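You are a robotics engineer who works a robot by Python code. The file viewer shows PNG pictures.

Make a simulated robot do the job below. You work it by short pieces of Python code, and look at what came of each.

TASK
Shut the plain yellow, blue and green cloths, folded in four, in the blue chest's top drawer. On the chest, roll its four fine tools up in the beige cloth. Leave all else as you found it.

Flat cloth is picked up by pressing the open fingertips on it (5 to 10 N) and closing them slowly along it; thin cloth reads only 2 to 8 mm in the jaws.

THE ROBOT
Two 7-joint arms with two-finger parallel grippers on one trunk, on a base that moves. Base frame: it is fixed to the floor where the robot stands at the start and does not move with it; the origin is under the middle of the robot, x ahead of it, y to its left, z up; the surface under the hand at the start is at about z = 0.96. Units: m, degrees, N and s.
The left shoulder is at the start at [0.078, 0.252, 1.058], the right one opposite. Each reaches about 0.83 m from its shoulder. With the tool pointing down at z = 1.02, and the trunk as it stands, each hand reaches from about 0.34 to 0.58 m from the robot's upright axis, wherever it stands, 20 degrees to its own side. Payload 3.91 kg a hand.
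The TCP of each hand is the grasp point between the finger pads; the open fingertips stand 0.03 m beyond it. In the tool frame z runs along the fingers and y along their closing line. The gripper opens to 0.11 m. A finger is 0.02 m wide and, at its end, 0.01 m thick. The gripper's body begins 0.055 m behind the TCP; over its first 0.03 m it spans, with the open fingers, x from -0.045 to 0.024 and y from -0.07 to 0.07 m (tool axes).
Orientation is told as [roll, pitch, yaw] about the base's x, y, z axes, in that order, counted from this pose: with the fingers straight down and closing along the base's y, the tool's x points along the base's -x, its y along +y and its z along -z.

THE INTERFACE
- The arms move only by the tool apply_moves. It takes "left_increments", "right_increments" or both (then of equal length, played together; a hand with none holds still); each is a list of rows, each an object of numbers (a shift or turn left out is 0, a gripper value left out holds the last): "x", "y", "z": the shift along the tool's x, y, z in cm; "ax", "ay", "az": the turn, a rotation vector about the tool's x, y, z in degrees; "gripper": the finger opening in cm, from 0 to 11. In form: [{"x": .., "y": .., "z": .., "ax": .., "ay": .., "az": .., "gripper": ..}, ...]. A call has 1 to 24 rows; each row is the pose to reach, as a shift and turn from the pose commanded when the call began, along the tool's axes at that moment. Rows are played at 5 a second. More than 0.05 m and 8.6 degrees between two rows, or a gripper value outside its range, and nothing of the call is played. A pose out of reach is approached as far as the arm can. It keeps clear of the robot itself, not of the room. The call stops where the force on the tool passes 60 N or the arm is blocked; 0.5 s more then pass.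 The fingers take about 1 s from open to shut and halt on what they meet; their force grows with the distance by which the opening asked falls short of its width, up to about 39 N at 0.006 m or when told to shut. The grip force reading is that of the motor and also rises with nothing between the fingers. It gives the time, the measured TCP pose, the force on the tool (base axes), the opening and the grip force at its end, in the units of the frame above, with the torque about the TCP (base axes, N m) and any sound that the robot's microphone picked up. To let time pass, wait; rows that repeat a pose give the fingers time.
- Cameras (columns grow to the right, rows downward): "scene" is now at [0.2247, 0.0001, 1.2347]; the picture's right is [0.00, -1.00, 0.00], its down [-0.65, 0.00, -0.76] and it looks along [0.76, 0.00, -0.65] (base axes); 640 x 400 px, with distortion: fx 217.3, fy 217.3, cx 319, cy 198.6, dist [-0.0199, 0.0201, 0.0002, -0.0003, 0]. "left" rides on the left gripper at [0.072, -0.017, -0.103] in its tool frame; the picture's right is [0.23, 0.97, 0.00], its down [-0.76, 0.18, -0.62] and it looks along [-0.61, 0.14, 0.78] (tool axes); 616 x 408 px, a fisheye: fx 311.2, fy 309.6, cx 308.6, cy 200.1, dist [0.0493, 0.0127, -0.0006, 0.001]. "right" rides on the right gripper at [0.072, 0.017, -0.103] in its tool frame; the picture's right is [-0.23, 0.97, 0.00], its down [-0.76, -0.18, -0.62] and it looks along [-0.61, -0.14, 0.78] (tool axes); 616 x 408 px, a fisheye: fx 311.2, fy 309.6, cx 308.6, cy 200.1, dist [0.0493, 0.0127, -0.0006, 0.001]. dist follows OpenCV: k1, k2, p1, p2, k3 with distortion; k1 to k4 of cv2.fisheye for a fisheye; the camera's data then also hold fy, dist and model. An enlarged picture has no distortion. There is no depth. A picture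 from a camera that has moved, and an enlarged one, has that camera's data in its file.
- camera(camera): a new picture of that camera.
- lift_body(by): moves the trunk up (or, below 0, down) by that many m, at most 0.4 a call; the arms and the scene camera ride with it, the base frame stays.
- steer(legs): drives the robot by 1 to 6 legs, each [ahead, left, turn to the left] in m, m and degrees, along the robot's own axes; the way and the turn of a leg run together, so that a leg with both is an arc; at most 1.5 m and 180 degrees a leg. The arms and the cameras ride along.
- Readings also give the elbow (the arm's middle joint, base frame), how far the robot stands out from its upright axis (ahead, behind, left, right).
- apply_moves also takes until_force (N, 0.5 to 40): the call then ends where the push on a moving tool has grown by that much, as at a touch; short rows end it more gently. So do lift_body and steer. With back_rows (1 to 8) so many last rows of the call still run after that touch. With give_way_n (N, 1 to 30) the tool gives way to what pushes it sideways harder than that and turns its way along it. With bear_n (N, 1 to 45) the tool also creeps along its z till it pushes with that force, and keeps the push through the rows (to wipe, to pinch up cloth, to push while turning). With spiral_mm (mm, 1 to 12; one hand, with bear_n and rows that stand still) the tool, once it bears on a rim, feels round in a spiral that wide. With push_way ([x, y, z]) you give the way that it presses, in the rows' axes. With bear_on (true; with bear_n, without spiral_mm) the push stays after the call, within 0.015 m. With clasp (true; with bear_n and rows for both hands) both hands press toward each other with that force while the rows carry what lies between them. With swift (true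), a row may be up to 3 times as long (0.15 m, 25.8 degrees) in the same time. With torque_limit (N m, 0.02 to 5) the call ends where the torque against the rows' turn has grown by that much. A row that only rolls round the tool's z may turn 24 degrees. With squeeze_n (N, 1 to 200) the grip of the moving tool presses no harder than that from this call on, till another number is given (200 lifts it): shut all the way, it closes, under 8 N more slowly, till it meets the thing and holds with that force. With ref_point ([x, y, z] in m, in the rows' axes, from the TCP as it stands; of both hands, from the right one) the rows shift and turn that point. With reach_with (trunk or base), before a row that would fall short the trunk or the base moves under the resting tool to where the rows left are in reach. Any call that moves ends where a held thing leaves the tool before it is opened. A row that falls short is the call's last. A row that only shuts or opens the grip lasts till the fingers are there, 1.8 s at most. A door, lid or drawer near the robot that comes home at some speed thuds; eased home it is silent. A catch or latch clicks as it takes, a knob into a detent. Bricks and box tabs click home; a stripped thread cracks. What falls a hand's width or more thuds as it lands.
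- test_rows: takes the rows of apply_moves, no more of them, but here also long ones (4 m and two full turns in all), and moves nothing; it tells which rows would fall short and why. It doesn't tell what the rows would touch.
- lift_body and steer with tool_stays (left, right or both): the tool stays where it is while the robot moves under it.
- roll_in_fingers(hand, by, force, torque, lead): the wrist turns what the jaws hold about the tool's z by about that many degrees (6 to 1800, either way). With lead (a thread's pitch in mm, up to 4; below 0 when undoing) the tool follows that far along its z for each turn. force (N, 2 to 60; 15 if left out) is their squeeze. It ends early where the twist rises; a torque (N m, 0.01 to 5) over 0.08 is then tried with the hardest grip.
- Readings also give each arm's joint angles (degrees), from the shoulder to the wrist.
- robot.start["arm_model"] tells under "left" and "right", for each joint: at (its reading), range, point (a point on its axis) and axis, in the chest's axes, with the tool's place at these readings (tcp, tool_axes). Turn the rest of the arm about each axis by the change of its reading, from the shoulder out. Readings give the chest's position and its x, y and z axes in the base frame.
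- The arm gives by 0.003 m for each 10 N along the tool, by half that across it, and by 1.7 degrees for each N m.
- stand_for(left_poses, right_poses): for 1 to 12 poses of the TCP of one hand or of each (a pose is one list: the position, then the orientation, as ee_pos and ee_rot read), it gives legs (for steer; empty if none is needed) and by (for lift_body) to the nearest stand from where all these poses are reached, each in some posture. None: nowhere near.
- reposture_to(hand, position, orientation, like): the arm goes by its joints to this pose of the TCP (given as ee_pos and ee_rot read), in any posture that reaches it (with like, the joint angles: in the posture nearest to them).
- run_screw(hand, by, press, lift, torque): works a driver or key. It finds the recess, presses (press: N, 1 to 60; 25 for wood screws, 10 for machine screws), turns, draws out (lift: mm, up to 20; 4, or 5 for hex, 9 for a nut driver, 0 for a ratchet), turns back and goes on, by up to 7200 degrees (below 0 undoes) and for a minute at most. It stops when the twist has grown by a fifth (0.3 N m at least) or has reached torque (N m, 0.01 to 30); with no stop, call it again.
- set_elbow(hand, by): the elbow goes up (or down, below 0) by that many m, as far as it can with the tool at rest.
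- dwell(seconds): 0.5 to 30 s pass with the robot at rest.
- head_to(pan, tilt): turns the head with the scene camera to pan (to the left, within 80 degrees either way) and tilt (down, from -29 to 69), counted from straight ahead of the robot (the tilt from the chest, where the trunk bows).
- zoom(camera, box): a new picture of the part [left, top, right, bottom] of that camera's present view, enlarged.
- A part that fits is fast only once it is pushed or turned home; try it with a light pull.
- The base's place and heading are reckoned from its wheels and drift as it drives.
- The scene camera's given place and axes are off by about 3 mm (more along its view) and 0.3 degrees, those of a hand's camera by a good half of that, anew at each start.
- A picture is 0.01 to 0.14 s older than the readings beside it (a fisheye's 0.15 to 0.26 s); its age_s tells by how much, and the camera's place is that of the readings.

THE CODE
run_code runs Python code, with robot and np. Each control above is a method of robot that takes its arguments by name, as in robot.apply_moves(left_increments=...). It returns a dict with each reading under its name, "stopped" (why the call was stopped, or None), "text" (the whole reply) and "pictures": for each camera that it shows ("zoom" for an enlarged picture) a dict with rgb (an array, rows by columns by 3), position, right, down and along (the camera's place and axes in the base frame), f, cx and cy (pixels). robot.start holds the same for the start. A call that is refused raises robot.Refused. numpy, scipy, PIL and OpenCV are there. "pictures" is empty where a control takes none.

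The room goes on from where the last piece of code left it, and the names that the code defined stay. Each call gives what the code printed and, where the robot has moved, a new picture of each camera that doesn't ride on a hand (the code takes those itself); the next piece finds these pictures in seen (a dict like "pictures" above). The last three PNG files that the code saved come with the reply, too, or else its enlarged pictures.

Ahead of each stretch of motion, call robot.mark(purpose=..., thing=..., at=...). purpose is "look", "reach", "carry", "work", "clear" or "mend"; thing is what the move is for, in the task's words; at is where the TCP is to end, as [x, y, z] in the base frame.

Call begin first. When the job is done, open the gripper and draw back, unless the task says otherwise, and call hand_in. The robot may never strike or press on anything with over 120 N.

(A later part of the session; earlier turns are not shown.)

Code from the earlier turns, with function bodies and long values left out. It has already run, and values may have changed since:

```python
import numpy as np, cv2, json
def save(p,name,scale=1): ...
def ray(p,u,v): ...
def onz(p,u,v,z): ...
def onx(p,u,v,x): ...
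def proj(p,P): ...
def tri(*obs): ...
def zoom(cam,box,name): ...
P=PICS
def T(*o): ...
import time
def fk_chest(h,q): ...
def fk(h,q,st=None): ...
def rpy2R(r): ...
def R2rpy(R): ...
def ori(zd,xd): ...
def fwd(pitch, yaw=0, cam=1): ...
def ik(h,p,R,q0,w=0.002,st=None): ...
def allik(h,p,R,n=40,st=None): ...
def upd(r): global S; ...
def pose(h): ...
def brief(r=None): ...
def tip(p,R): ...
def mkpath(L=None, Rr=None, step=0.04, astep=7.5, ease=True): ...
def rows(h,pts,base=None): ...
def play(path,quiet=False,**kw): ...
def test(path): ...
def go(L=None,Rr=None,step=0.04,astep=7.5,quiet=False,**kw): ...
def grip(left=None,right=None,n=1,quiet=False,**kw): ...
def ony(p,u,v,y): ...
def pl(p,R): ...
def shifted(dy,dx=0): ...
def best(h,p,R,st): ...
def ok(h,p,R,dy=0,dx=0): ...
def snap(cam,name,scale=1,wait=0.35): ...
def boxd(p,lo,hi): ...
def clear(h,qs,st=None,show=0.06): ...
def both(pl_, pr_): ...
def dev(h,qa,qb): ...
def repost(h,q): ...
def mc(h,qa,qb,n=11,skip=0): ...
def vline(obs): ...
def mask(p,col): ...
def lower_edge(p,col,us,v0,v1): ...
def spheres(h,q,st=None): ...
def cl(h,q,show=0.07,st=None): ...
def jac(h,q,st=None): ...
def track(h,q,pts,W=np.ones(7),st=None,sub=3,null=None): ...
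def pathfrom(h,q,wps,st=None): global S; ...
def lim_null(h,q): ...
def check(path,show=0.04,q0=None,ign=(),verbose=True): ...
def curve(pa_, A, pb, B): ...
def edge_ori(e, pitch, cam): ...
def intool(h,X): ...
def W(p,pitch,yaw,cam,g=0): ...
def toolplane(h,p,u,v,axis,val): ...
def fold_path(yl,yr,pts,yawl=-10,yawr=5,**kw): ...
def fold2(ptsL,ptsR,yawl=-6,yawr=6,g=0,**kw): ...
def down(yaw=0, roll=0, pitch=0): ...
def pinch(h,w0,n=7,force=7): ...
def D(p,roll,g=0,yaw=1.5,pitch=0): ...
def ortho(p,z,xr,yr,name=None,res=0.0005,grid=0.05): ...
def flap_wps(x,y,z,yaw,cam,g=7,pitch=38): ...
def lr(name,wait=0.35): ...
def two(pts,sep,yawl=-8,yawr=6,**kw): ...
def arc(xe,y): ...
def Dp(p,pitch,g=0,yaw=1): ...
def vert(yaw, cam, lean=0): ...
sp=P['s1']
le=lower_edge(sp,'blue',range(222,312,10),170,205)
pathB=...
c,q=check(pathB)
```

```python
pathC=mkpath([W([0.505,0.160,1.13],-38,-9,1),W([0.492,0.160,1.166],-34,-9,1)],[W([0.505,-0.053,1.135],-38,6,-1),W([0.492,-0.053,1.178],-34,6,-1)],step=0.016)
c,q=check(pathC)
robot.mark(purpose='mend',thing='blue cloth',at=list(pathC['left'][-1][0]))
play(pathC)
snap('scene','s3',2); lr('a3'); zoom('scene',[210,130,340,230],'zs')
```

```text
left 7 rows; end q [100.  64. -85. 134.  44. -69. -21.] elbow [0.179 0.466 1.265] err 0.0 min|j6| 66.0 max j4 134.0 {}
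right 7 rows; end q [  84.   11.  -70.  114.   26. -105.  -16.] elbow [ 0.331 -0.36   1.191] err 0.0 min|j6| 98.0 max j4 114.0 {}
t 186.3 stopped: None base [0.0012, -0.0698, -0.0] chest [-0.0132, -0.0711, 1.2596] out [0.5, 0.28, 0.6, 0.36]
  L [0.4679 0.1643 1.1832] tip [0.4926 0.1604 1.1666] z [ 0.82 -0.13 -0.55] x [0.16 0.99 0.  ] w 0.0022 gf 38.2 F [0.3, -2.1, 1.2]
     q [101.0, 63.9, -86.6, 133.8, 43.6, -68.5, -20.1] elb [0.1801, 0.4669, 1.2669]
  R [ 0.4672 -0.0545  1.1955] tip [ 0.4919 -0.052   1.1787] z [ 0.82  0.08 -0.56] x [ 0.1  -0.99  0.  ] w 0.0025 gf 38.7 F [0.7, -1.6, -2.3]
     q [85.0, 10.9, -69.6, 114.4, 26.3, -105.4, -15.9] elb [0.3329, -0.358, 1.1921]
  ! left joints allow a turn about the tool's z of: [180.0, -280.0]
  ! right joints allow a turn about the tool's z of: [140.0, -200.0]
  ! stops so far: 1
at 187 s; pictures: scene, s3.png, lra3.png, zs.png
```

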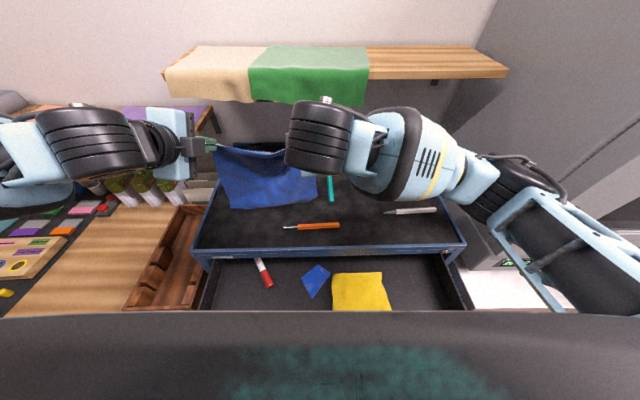

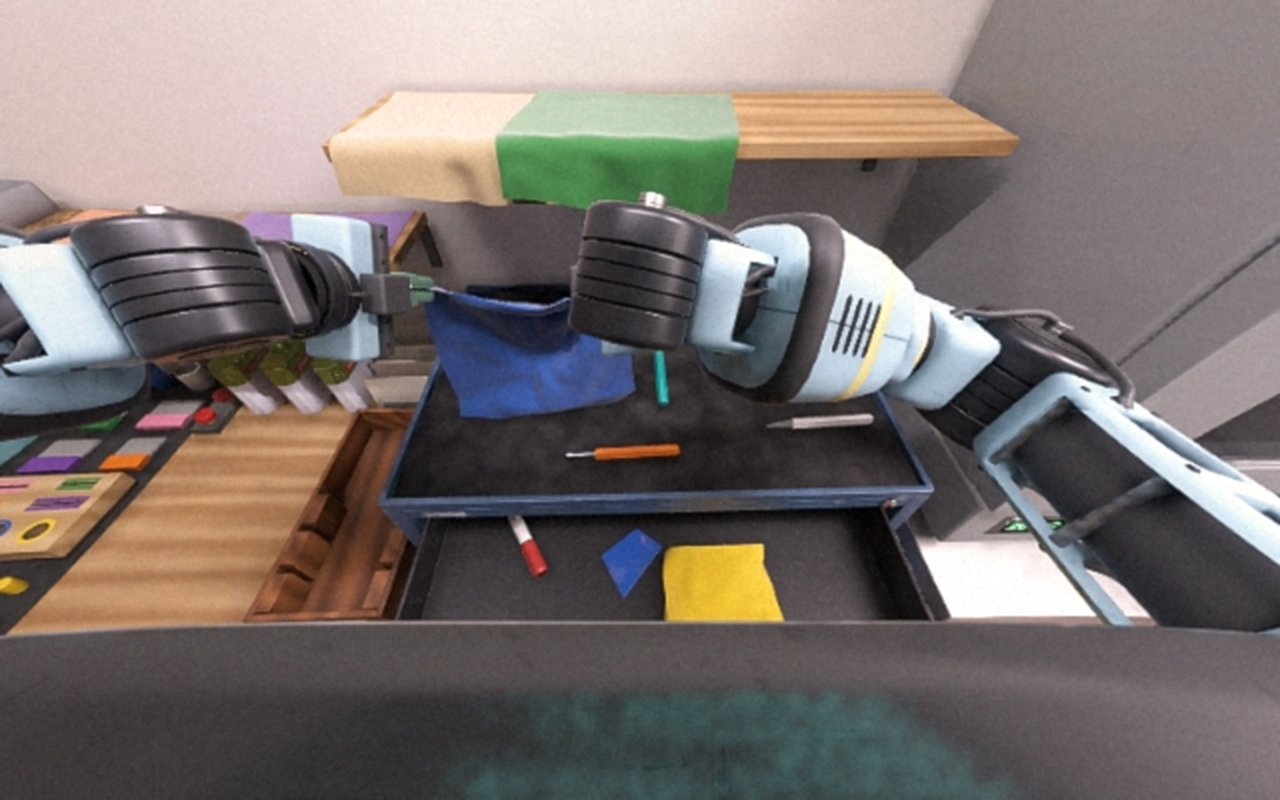

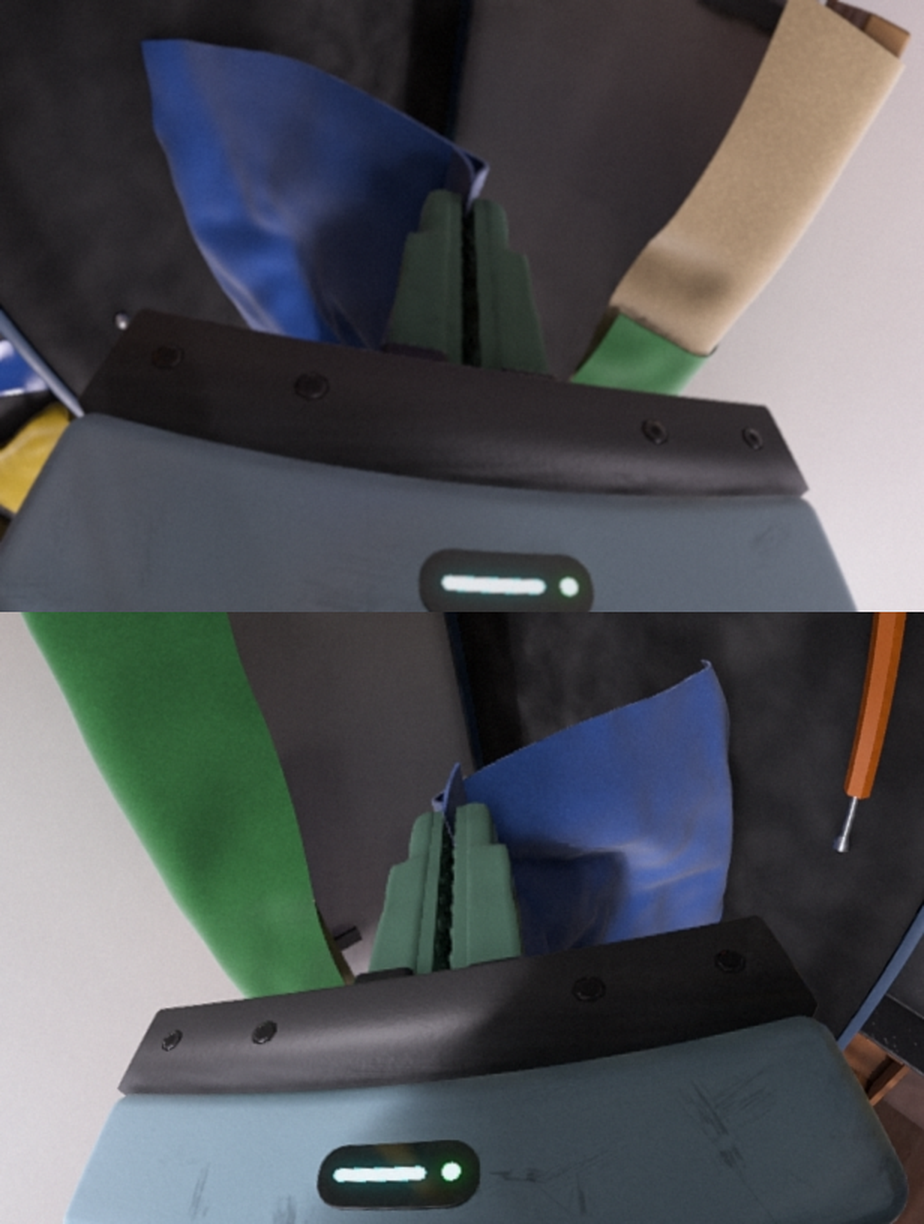

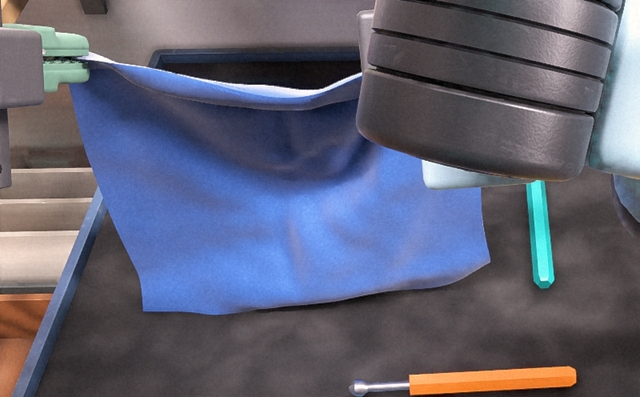

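```python
zoom('right',[410,0,530,100],'zr')
print('BL',T(('zs',143,311,1),('la3',143,42,1.5)))
print('BR',T(('zs',490,262,1),('ra3',709,664-612,1.5)))
print(curve(P['zs'],[(180,311),(220,314),(260,309)],P['la3'],np.array([(143,42),(153,130),(180,200),(200,260),(250,328)])/1.5).round(3))
print(curve(P['zs'],[(340,301),(400,291),(440,286),(470,274)],P['ra3'],np.array([(709,664-612),(725,710-612),(732,790-612),(728,860-612),(721,920-612)])/1.5).round(3))
```

```text
BL (array([0.4838, 0.1831, 0.9607]), [0.0028, 0.0028])
BR (array([ 0.5166, -0.0654,  0.9832]), [0.0023, 0.0023])
[[0.469 0.145 0.983 0.   ]
 [0.473 0.121 0.974 0.   ]
 [0.475 0.093 0.977 0.   ]]
[[ 0.505  0.044  0.95   0.   ]
 [ 0.515  0.001  0.95   0.   ]
 [ 0.532 -0.028  0.937  0.   ]
 [ 0.541 -0.051  0.94   0.   ]]
at 187 s; pictures: zr.png
```

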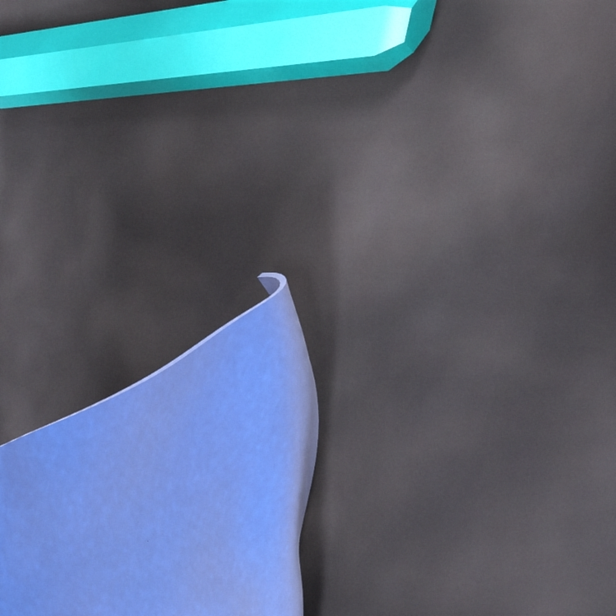

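```python
print([onx(P['zs'],u,v,0.505).round(3) for u,v in [(92,58),(150,68),(220,82),(290,90),(330,86),(358,74)]])
pathC=mkpath([W([0.478,0.162,1.192],-34,-9,1),W([0.455,0.164,1.20],-36,-9,1)],[W([0.478,-0.053,1.198],-33,6,-1),W([0.455,-0.054,1.202],-33,6,-1)],step=0.012)
c,q=check(pathC);test(pathC)
robot.mark(purpose='mend',thing='blue cloth',at=list(pathC['left'][-1][0]))
play(pathC)
snap('scene','s4',2,wait=0.8); lr('a4'); zoom('scene',[200,120,340,230],'zs')
```

```text
[array([0.505, 0.155, 1.161]), array([0.505, 0.124, 1.155]), array([0.505, 0.087, 1.145]), array([0.505, 0.048, 1.14 ]), array([0.505, 0.024, 1.143]), array([0.505, 0.007, 1.151])]
left 6 rows; end q [107.  67. -83. 139.  54. -74. -22.] elbow [0.164 0.475 1.284] err 0.0 min|j6| 69.0 max j4 139.0 {}
right 6 rows; end q [  88.   10.  -70.  121.   30. -112.  -11.] elbow [ 0.336 -0.354  1.212] err 0.0 min|j6| 106.0 max j4 121.0 {}
6 rows: every row is in reach
t 188.8 stopped: None base [0.0012, -0.0698, -0.0] chest [-0.0141, -0.0711, 1.2602] out [0.46, 0.28, 0.61, 0.36]
  L [0.4311 0.1676 1.2174] tip [0.455  0.1639 1.1997] z [ 0.8  -0.12 -0.59] x [ 0.15  0.99 -0.  ] w 0.0022 gf 38.0 F [0.1, -2.1, 1.1]
     q [106.0, 66.4, -82.7, 138.6, 54.3, -74.2, -21.7] elb [0.1638, 0.4742, 1.2841]
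  R [ 0.4298 -0.0574  1.2174] tip [ 0.4548 -0.0547  1.2011] z [ 0.83  0.09 -0.54] x [ 0.1  -0.99 -0.01] w 0.0025 gf 39.3 F [1.6, -1.6, -2.4]
     q [89.2, 10.9, -70.7, 120.7, 30.6, -110.7, -9.9] elb [0.3361, -0.3579, 1.218]
  ! left joints allow a turn about the tool's z of: [160.0, -200.0]
  ! right joints allow a turn about the tool's z of: [190.0, -200.0]
  ! stops so far: 1
at 190 s; pictures: scene, s4.png, lra4.png, zs.png
```

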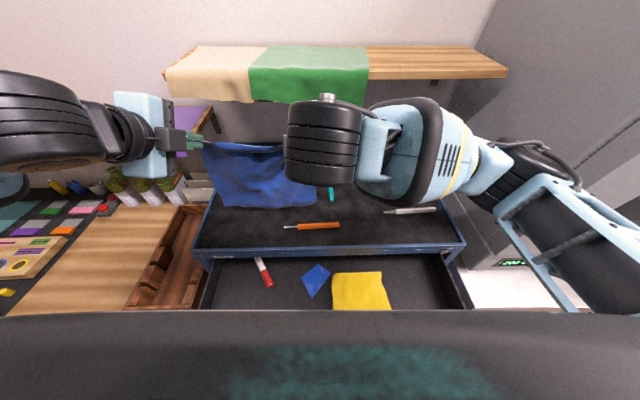

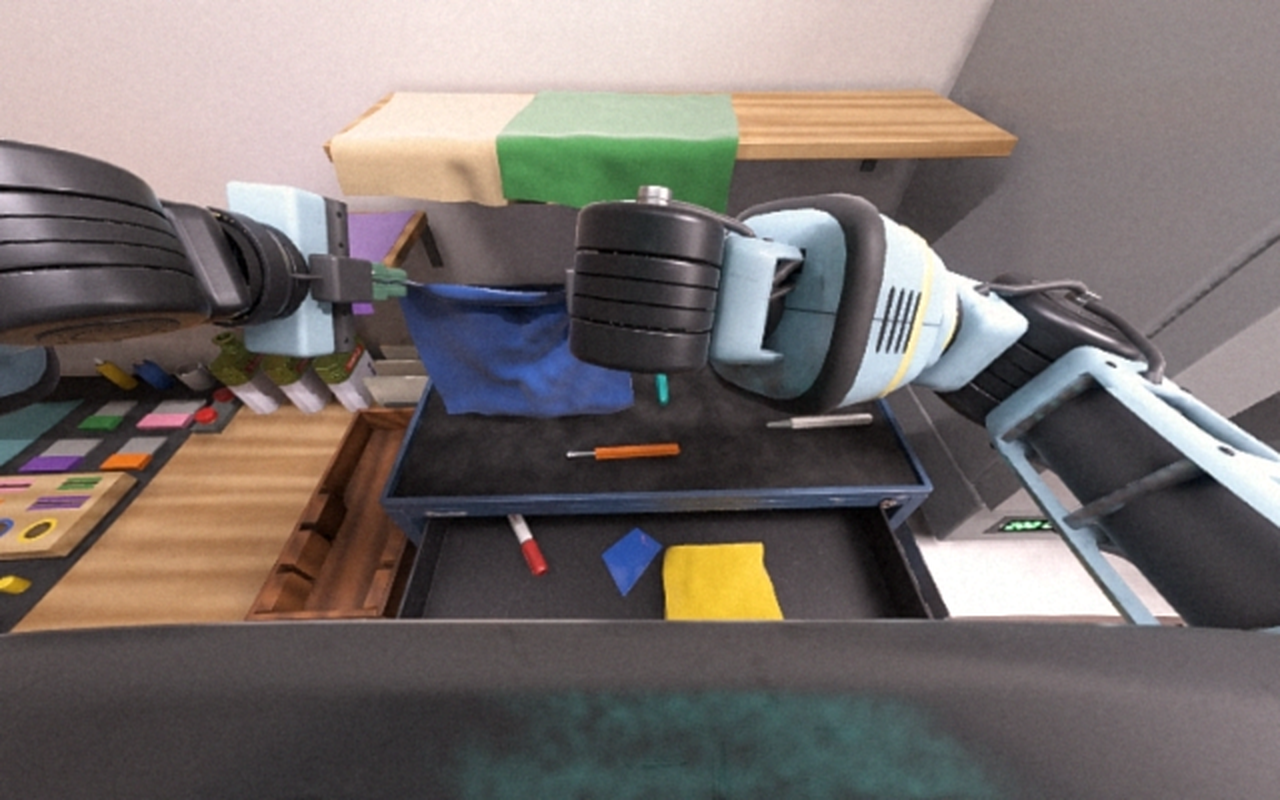

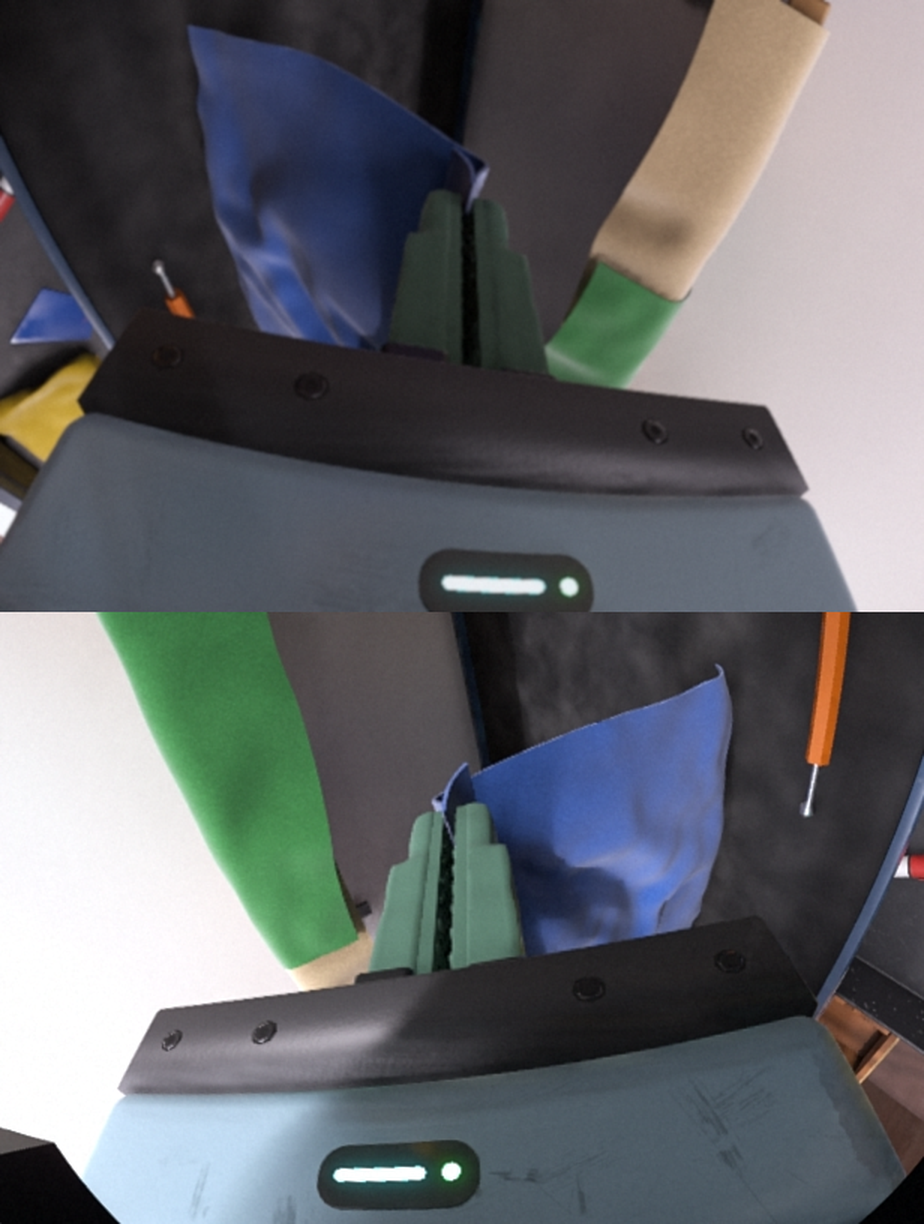

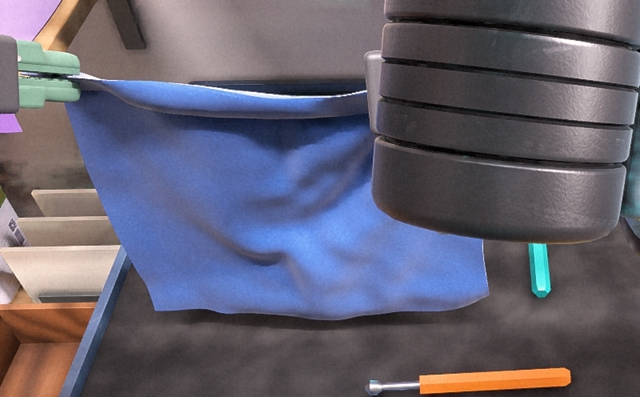

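```python
zoom('right',[420,10,540,110],'zr')
print('BL',T(('zs',155,310,1),('la4',188,25,1.5)))
print('BR bend',T(('zs',489,295,1),('ra4',720,676-612,1.5)))
print(curve(P['zs'],[(200,311),(230,315),(270,313),(300,317)],P['la4'],np.array([(188,25),(198,100),(213,200),(238,265),(262,328)])/1.5).round(3))
print(curve(P['zs'],[(340,319),(400,311),(440,311),(470,303)],P['ra4'],np.array([(722,670-612),(732,710-612),(724,770-612),(720,840-612),(704,890-612),(696,925-612)])/1.5).round(3))
```

```text
BL (array([0.4679, 0.1881, 0.9884]), [0.0033, 0.0033])
BR bend (array([ 0.4718, -0.0625,  1.0102]), [0.0036, 0.0036])
[[0.457 0.145 1.005 0.   ]
 [0.46  0.126 0.997 0.   ]
 [0.454 0.093 1.006 0.   ]
 [0.456 0.073 0.999 0.   ]]
[[ 0.488  0.054  0.959  0.   ]
 [ 0.483  0.005  0.974  0.   ]
 [ 0.482 -0.026  0.975  0.   ]
 [ 0.494 -0.049  0.97   0.   ]]
at 190 s; pictures: zr.png
```

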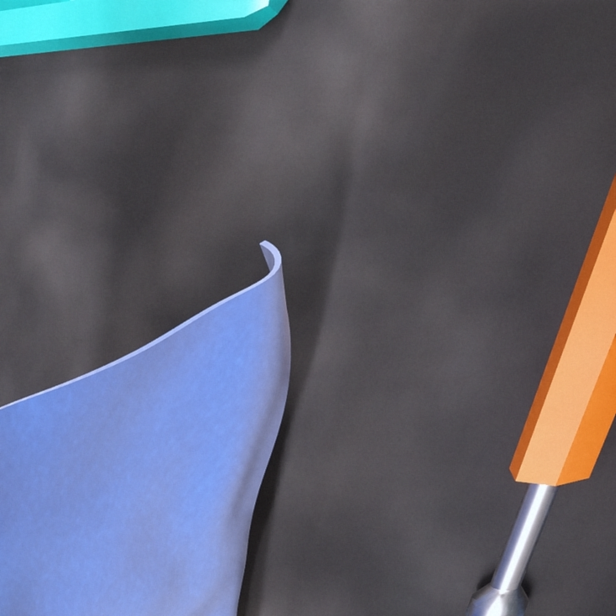

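```python
print('BR tip',T(('zs',489,294,1),('zr',261,243,1)))
p1=mkpath([W([0.452,0.164,1.174],-38,-9,1)],[W([0.438,-0.054,1.178],-29,6,-1)],step=0.008)
c,q=check(p1);test(p1)
robot.mark(purpose='work',thing='blue cloth',at=[0.49,0.164,1.15])
play(p1,quiet=True)
time.sleep(0.4)
p2=mkpath([W([0.478,0.164,1.167],-38,-9,1),W([0.505,0.164,1.155],-39,-9,1),W([0.52,0.164,1.128],-41,-9,1)],[W([0.470,-0.054,1.171],-32,6,-1),W([0.503,-0.054,1.159],-36,6,-1),W([0.52,-0.054,1.132],-40,6,-1)],step=[0.028,0.028,0.02],ease=False)
c,q=check(p2)
play(p2)
snap('scene','s5',2); lr('a5'); zoom('scene',[210,140,340,230],'zs'); zoom('right',[430,20,550,120],'zr')
```

```text
BR tip (array([ 0.484 , -0.0631,  0.9958]), [0.0024, 0.0024])
left 5 rows; end q [104.  67. -85. 139.  52. -73. -21.] elbow [0.164 0.475 1.276] err 0.0 min|j6| 73.0 max j4 139.0 {}
right 5 rows; end q [  89.   12.  -78.  125.   26. -111.   -4.] elbow [ 0.335 -0.362  1.215] err 0.0 min|j6| 111.0 max j4 125.0 {}
5 rows: every row is in reach
left 5 rows; end q [ 99.  60. -88. 125.  49. -66. -26.] elbow [0.197 0.455 1.261] err 0.0 min|j6| 66.0 max j4 136.0 {}
right 5 rows; end q [ 91.  14. -80. 107.  36. -93. -10.] elbow [ 0.334 -0.375  1.222] err 0.0 min|j6| 93.0 max j4 121.0 {}
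t 193.6 stopped: None base [0.0012, -0.0698, -0.0] chest [-0.0145, -0.0711, 1.2606] out [0.53, 0.28, 0.59, 0.36]
  L [0.4974 0.1676 1.1478] tip [0.5198 0.164  1.1282] z [ 0.75 -0.12 -0.65] x [ 0.16  0.99 -0.  ] w 0.0022 gf 38.2 F [0.4, -1.9, 1.2]
     q [98.8, 60.2, -88.6, 124.7, 48.8, -65.8, -25.3] elb [0.1968, 0.455, 1.2632]
  R [ 0.4974 -0.056   1.1514] tip [ 0.5204 -0.0536  1.1323] z [ 0.77  0.08 -0.64] x [ 0.1  -0.99  0.  ] w 0.0022 gf 38.9 F [0.9, -1.7, -1.5]
     q [89.7, 13.9, -79.2, 107.2, 34.7, -93.9, -10.8] elb [0.333, -0.3741, 1.2181]
  ! left joints allow a turn about the tool's z of: [170.0, -280.0]
  ! right joints allow a turn about the tool's z of: [190.0, -200.0]
  ! stops so far: 1
at 194 s; pictures: scene, lra5.png, zs.png, zr.png
```

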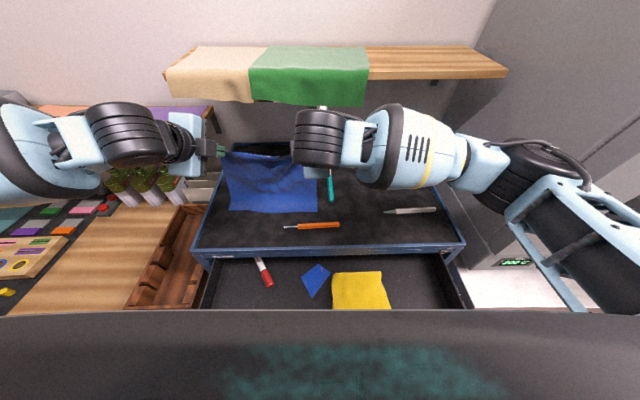

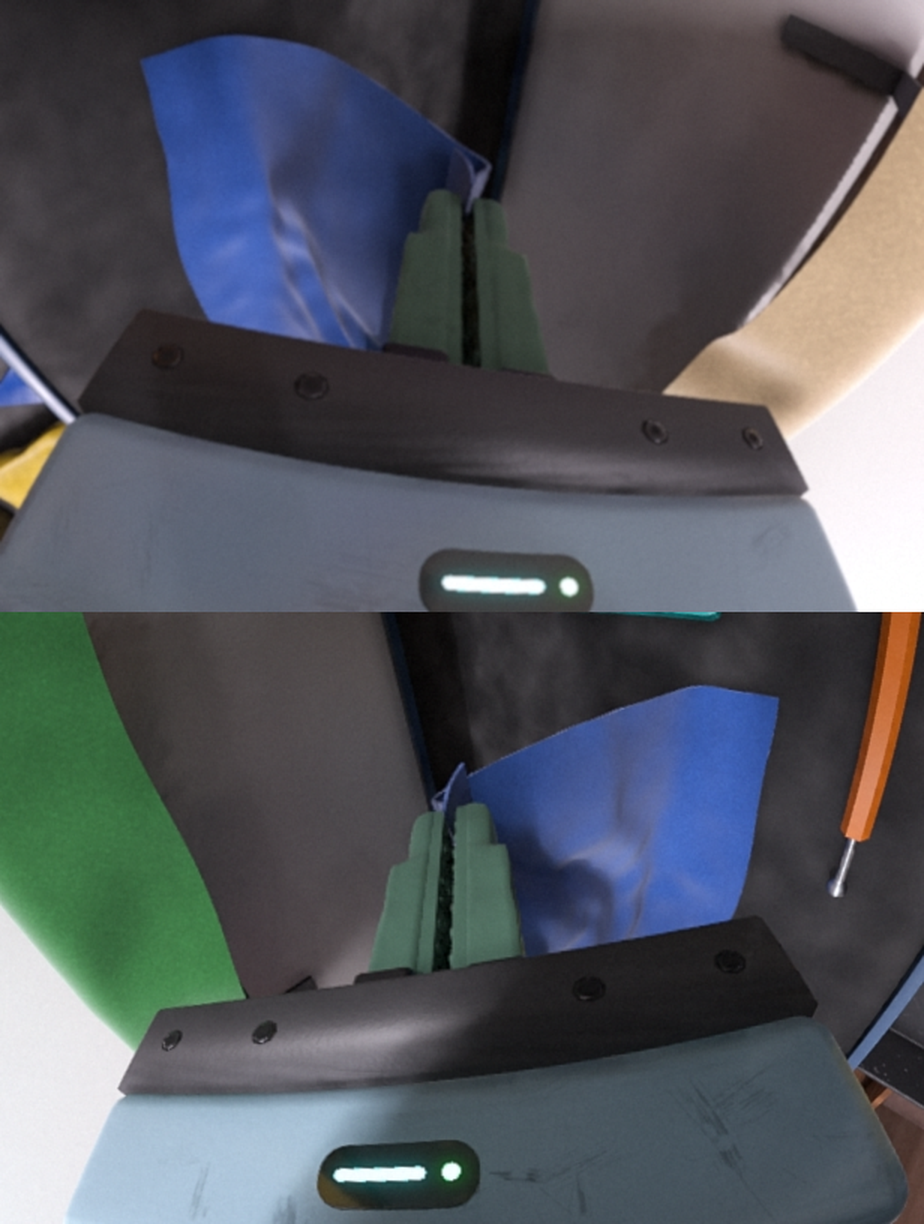

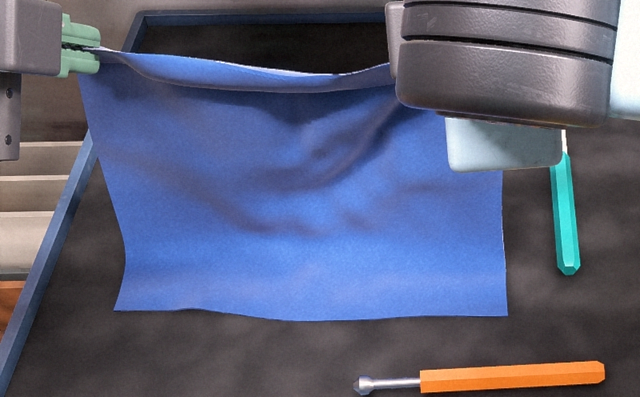

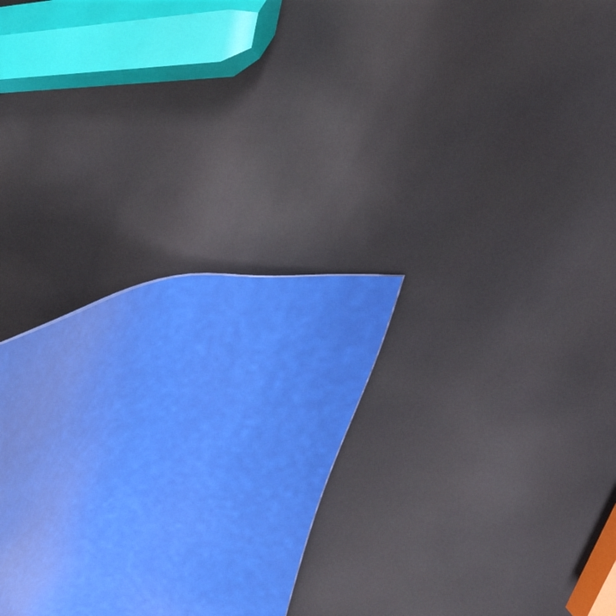

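```python
cL=onz(P['la5'],141/1.5,60/1.5,0.957);cR=onz(P['zr'],404,275,0.958)
print('L',cL,'R',cR,'scene',onz(P['zs'],114,310,0.958),onz(P['zs'],508,316,0.958),onz(P['zs'],320,321,0.958))
xL=cL[0]+0.028;xR=cR[0]+0.03;yL=0.166;yR=-0.051
p3=mkpath([W([0.535,yL,1.085],-47,-8,1),W([xL+0.038,yL,1.045],-57,-6,1),W([xL+0.022,yL,1.005],-70,-3,1),W([xL+0.002,yL,0.985],-80,-1,1)],
          [W([0.535,yR,1.087],-47,6,-1),W([xR+0.038,yR,1.047],-57,5,-1),W([xR+0.022,yR,1.007],-70,3,-1),W([xR+0.002,yR,0.988],-80,1,-1)],step=0.016,astep=5)
print(xL,xR);c,q=check(p3);test(p3)
```

```text
L [0.4728 0.1895 0.957 ] R [ 0.4783 -0.0631  0.958 ] scene [0.4808 0.1888 0.958 ] [ 0.4762 -0.0665  0.958 ] [0.4719 0.0541 0.958 ]
0.5007837878968836 0.5083212659677948
left 12 rows; end q [ 94.  45. -94.  99.  78. -78. -36.] elbow [0.261 0.396 1.238] err 0.0 min|j6| 65.0 max j4 123.0 {}
right 12 rows; end q [ 81.   5. -75.  76.  62. -94. -25.] elbow [ 0.328 -0.322  1.171] err 0.0 min|j6| 88.0 max j4 106.0 {'flaps': (0.039, 'body', 5)}
12 rows: every row is in reach
at 194 s; pictures: scene
```

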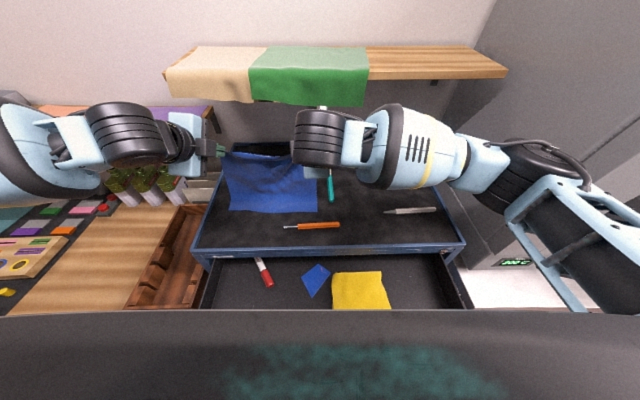

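```python
yL=0.170;yR=-0.047
p3=mkpath([W([0.535,0.167,1.085],-47,-8,1),W([xL+0.038,yL,1.045],-57,-6,1),W([xL+0.022,yL,1.005],-70,-3,1),W([xL+0.002,yL,0.985],-80,-1,1)],
          [W([0.535,-0.05,1.087],-47,6,-1),W([xR+0.038,yR,1.047],-57,5,-1),W([xR+0.022,yR,1.007],-70,3,-1),W([xR+0.002,yR,0.988],-80,1,-1)],step=0.016,astep=5)
robot.mark(purpose='work',thing='blue cloth',at=list(p3['left'][-1][0]))
play(p3)
snap('scene','s6',2); zoom('left',[210,40,410,200],'zl'); zoom('right',[200,40,400,200],'zr'); zoom('scene',[210,150,340,230],'zs')
```

```text
t 196.9 stopped: None base [0.0012, -0.0699, -0.0] chest [-0.0141, -0.0712, 1.2601] out [0.55, 0.28, 0.54, 0.32]
  L [0.4969 0.1698 1.0148] tip [0.502  0.1697 0.9852] z [ 0.17 -0.   -0.99] x [0.02 1.   0.  ] w 0.0022 gf 38.2 F [-0.1, -0.4, 0.4]
     q [93.7, 45.6, -93.8, 98.8, 78.3, -78.0, -36.3] elb [0.2591, 0.398, 1.237]
  R [ 0.5051 -0.0468  1.0179] tip [ 0.5102 -0.0467  0.9883] z [ 0.17  0.   -0.99] x [ 0.02 -1.    0.  ] w 0.0022 gf 38.5 F [0.4, -0.9, -0.7]
     q [81.6, 4.2, -75.4, 74.9, 61.8, -94.1, -25.0] elb [0.3291, -0.318, 1.171]
  ! left joints allow a turn about the tool's z of: [130.0, -210.0]
  ! right joints allow a turn about the tool's z of: [220.0, -150.0]
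  ! stops so far: 1
at 197 s; pictures: scene, zl.png, zr.png, zs.png
```

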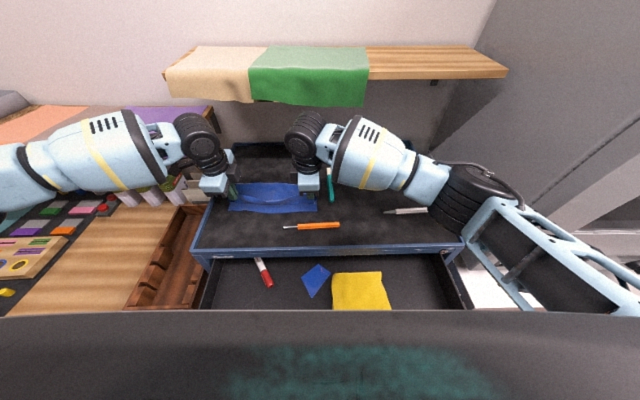

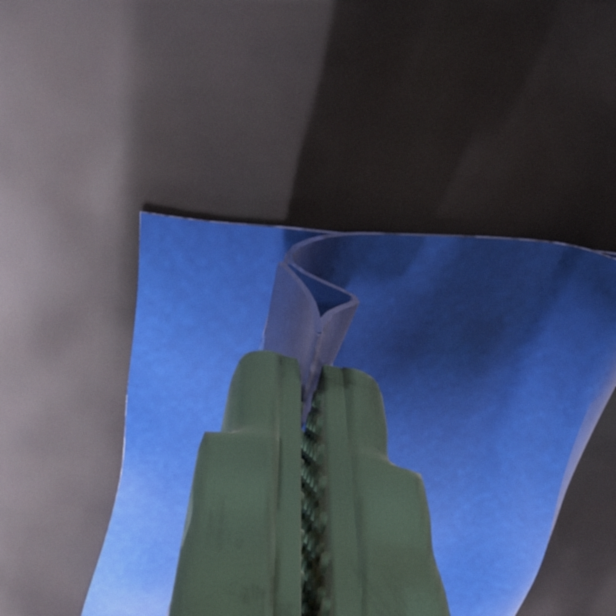

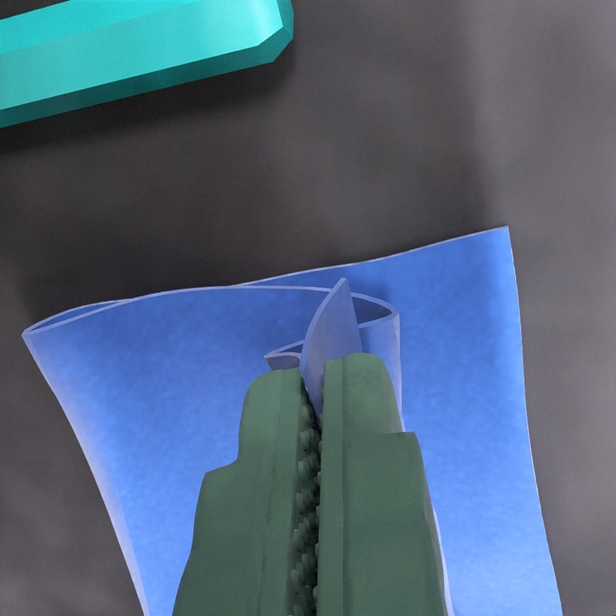

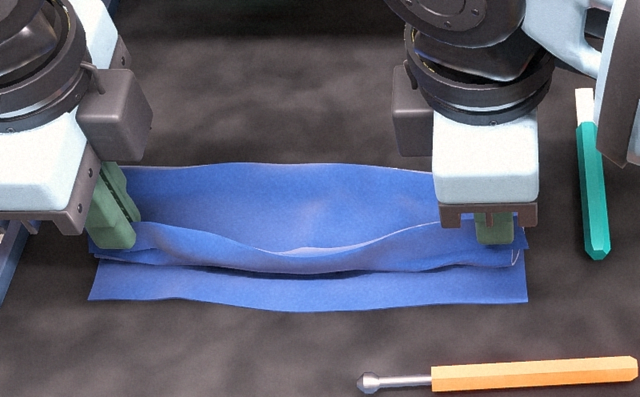

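```python
lr('a6')
for nm,u,v,z in [('zr',25,333,0.96),('zr',508,227,0.957),('zr',397,315,0.972),('zr',345,279,0.977),('zr',266,356,0.987),('zl',141,211,0.957),('zl',283,262,0.974),('zl',616,262,0.958),('zs',260,162,0.96),('zs',140,167,0.96),('zs',430,172,0.96),('zs',88,300,0.958),('zs',527,302,0.958),('zs',300,311,0.958)]:
    print(nm,u,v,onz(P[nm],u,v,z).round(4))
```

```text
zr 25 333 [ 0.5809 -0.0578  0.96  ]
zr 508 227 [ 0.4788 -0.0639  0.957 ]
zr 397 315 [ 0.4988 -0.0565  0.972 ]
zr 345 279 [ 0.5056 -0.0662  0.977 ]
zr 266 356 [ 0.5196 -0.0587  0.987 ]
zl 141 211 [0.4718 0.1908 0.957 ]
zl 283 262 [0.4948 0.1918 0.974 ]
zl 616 262 [0.565  0.1958 0.958 ]
zs 260 162 [0.5932 0.1094 0.96  ]
zs 140 167 [0.5884 0.186  0.96  ]
zs 430 172 [ 0.5841 -0.0014  0.96  ]
zs 88 300 [0.4799 0.1895 0.958 ]
zs 527 302 [ 0.4788 -0.0645  0.958 ]
zs 300 311 [0.472  0.0656 0.958 ]
at 197 s; pictures: lra6.png
```

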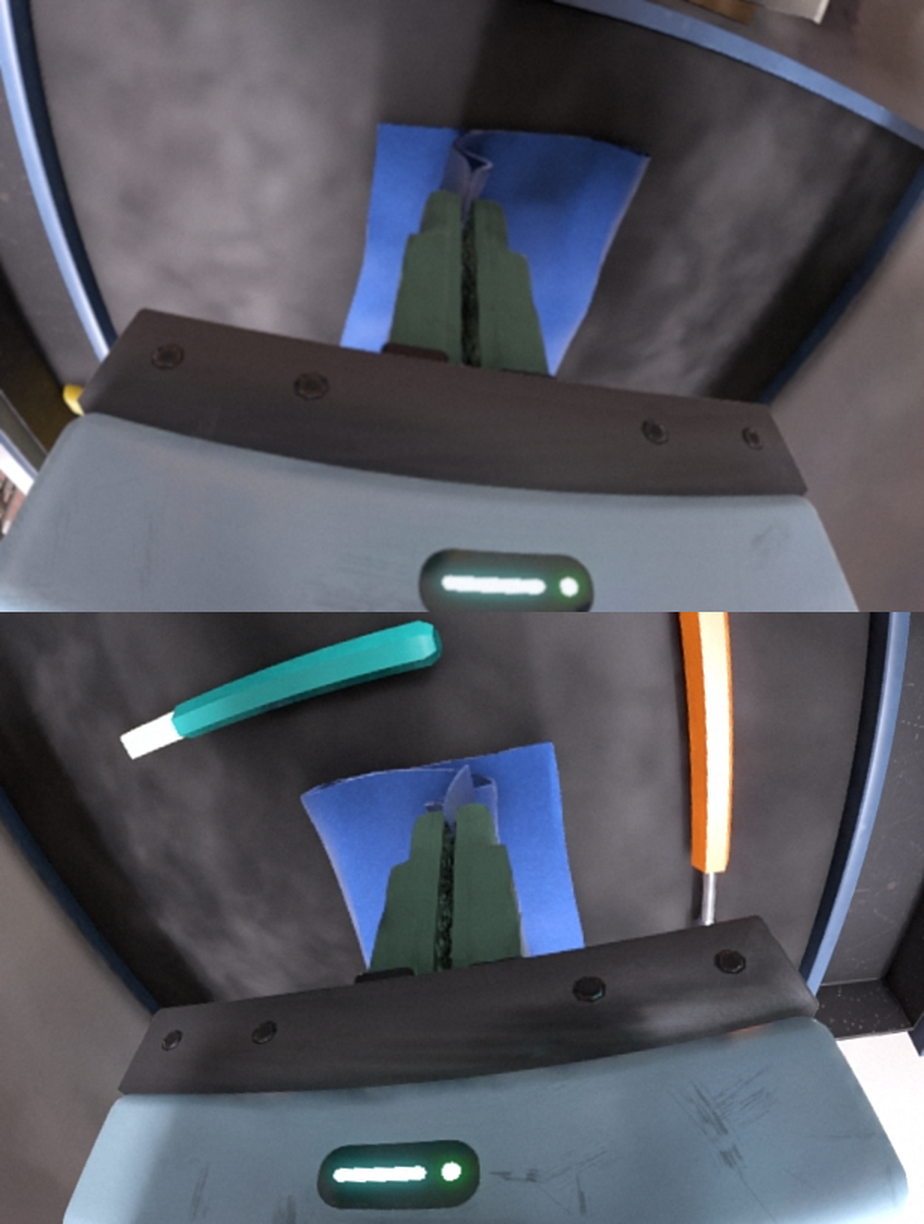

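```python
p4=mkpath([W([0.515,yL,1.03],-68,-3,1),W([0.545,yL,1.072],-52,-6,1),W([0.578,yL,1.068],-44,-6,1),W([0.592,yL,1.045],-45,-6,1)],
          [W([0.522,yR,1.035],-68,3,-1),W([0.552,yR,1.078],-52,5,-1),W([0.585,yR,1.075],-44,5,-1),W([0.60,yR,1.052],-45,5,-1)],step=0.018,astep=6)
c,q=check(p4);test(p4)
if c>0.012:
    robot.mark(purpose='mend',thing='blue cloth',at=list(p4['left'][-1][0]))
    play(p4)
    snap('scene','s7',2); lr('a7'); zoom('scene',[210,140,340,230],'zs')
```

```text
left 10 rows; end q [ 92.  51. -92. 106.  46. -58. -27.] elbow [0.238 0.42  1.233] err 0.0 min|j6| 58.0 max j4 113.0 {'flaps': (0.027, 'body', 7)}
right 10 rows; end q [ 85.   9. -82.  85.  35. -79. -18.] elbow [ 0.332 -0.347  1.19 ] err 0.0 min|j6| 79.0 max j4 92.0 {'flaps': (0.016, 'body', 7)}
10 rows: every row is in reach
t 199.5 stopped: None base [0.0012, -0.0698, -0.0] chest [-0.0144, -0.0713, 1.2606] out [0.61, 0.28, 0.56, 0.34]
  L [0.5707 0.1719 1.066 ] tip [0.5919 0.1697 1.0449] z [ 0.71 -0.07 -0.7 ] x [0.11 0.99 0.  ] w 0.0022 gf 38.7 F [0.1, -1.5, 1.2]
     q [91.7, 50.8, -92.3, 105.6, 45.0, -57.9, -27.4] elb [0.2379, 0.4201, 1.232]
  R [ 0.5783 -0.0501  1.0738] tip [ 0.5995 -0.0482  1.0527] z [ 0.71  0.06 -0.7 ] x [ 0.09 -1.    0.  ] w 0.0022 gf 39.2 F [1.1, -1.5, -1.5]
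     q [85.6, 9.6, -82.7, 84.9, 35.0, -78.3, -18.0] elb [0.332, -0.349, 1.1921]
  ! left joints allow a turn about the tool's z of: [180.0, -280.0]
  ! right joints allow a turn about the tool's z of: [200.0, -190.0]
  ! stops so far: 1
at 200 s; pictures: scene, s7.png, lra7.png, zs.png
```

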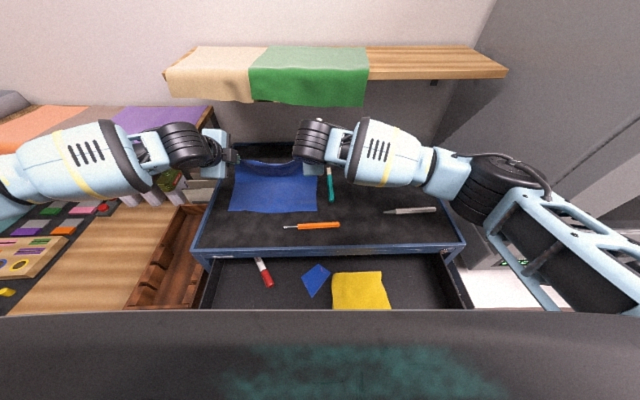

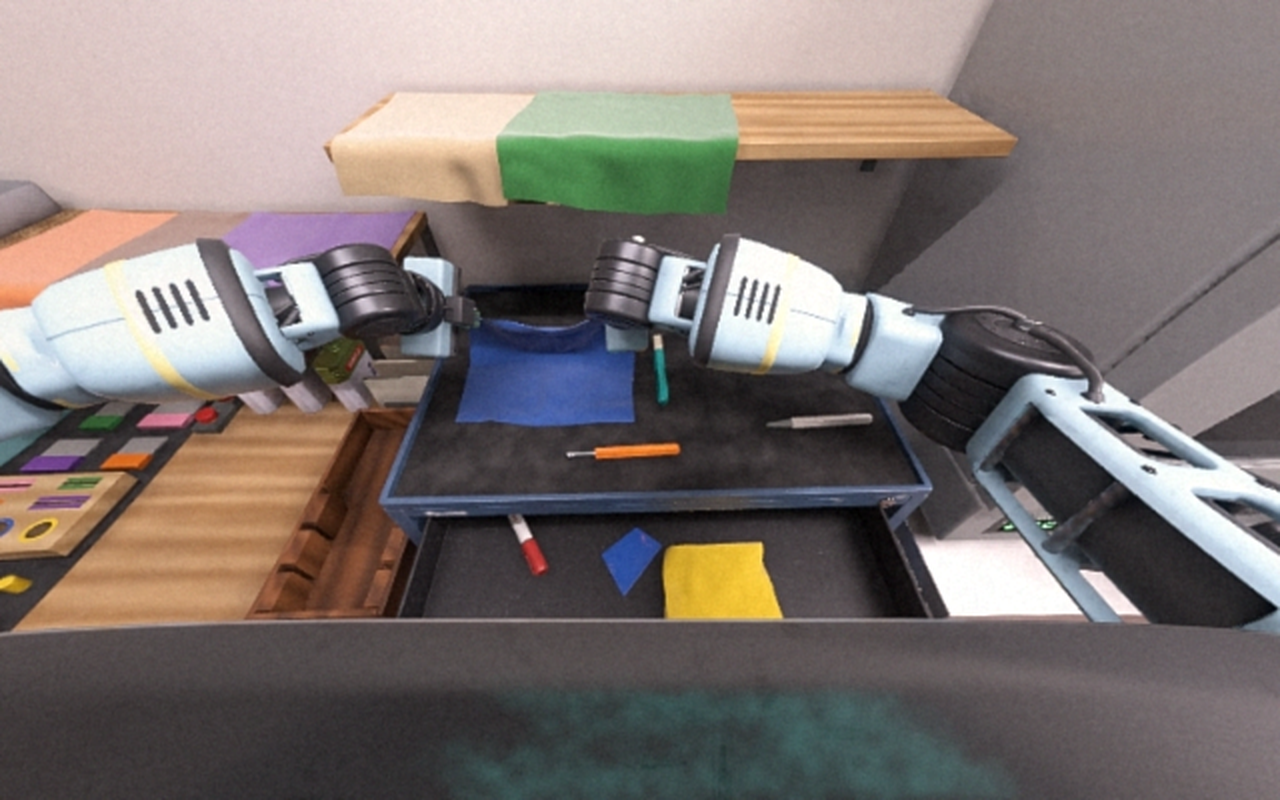

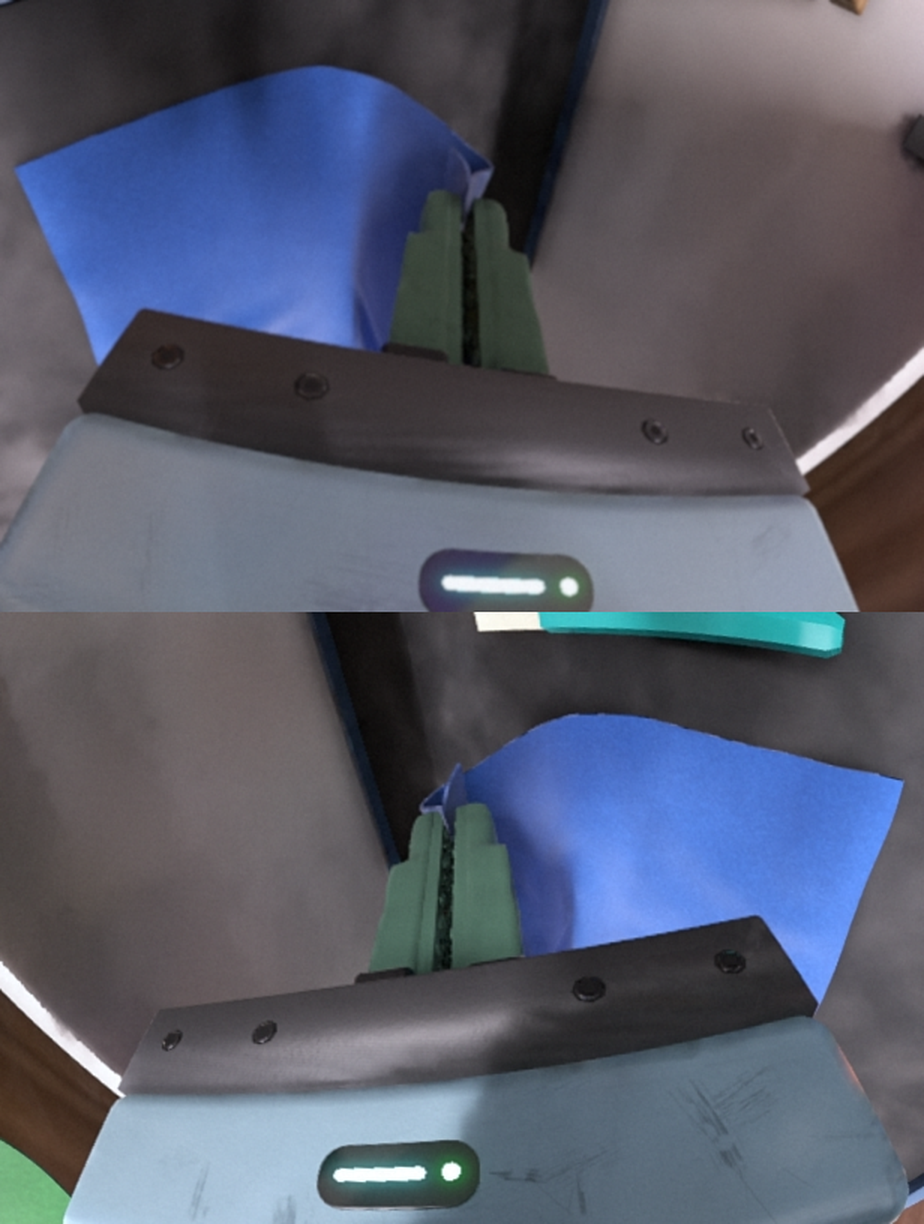

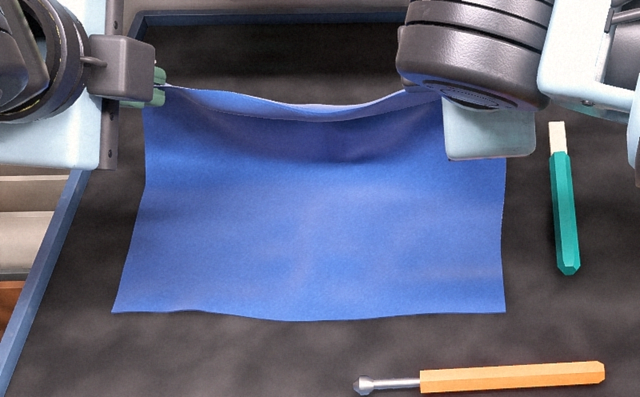

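```python
def prof(p,pts,y,s=1.5,off=0):
    o=np.array([ony(p,(u+0.5)/s-0.5,(v-off+0.5)/s-0.5,y) for u,v in pts]);d=np.r_[0,np.cumsum(np.linalg.norm(np.diff(o,axis=0),axis=1))]
    print(np.c_[o[:,0],o[:,2],d].round(3))
prof(P['la7'],[(15,168),(130,122),(250,82),(322,65),(380,82),(440,120),(493,168)],0.191)
prof(P['ra7'],[(904,781),(800,758),(700,733),(610,714),(550,720),(490,752),(420,808)],-0.062,off=612)
print(onz(P['la7'],15/1.5,168/1.5,0.957),onz(P['ra7'],904/1.5,(781-612)/1.5,0.957))
```

```text
[[0.472 0.958 0.   ]
 [0.514 0.95  0.042]
 [0.566 0.938 0.097]
 [0.605 0.931 0.136]
 [0.613 0.966 0.172]
 [0.607 1.012 0.218]
 [0.595 1.048 0.256]]
[[0.48  0.954 0.   ]
 [0.518 0.963 0.038]
 [0.556 0.965 0.077]
 [0.595 0.964 0.116]
 [0.614 0.982 0.142]
 [0.614 1.019 0.179]
 [0.606 1.061 0.222]]
[0.472  0.1905 0.957 ] [ 0.4805 -0.063   0.957 ]
at 200 s; pictures: none, as the robot has not moved
```

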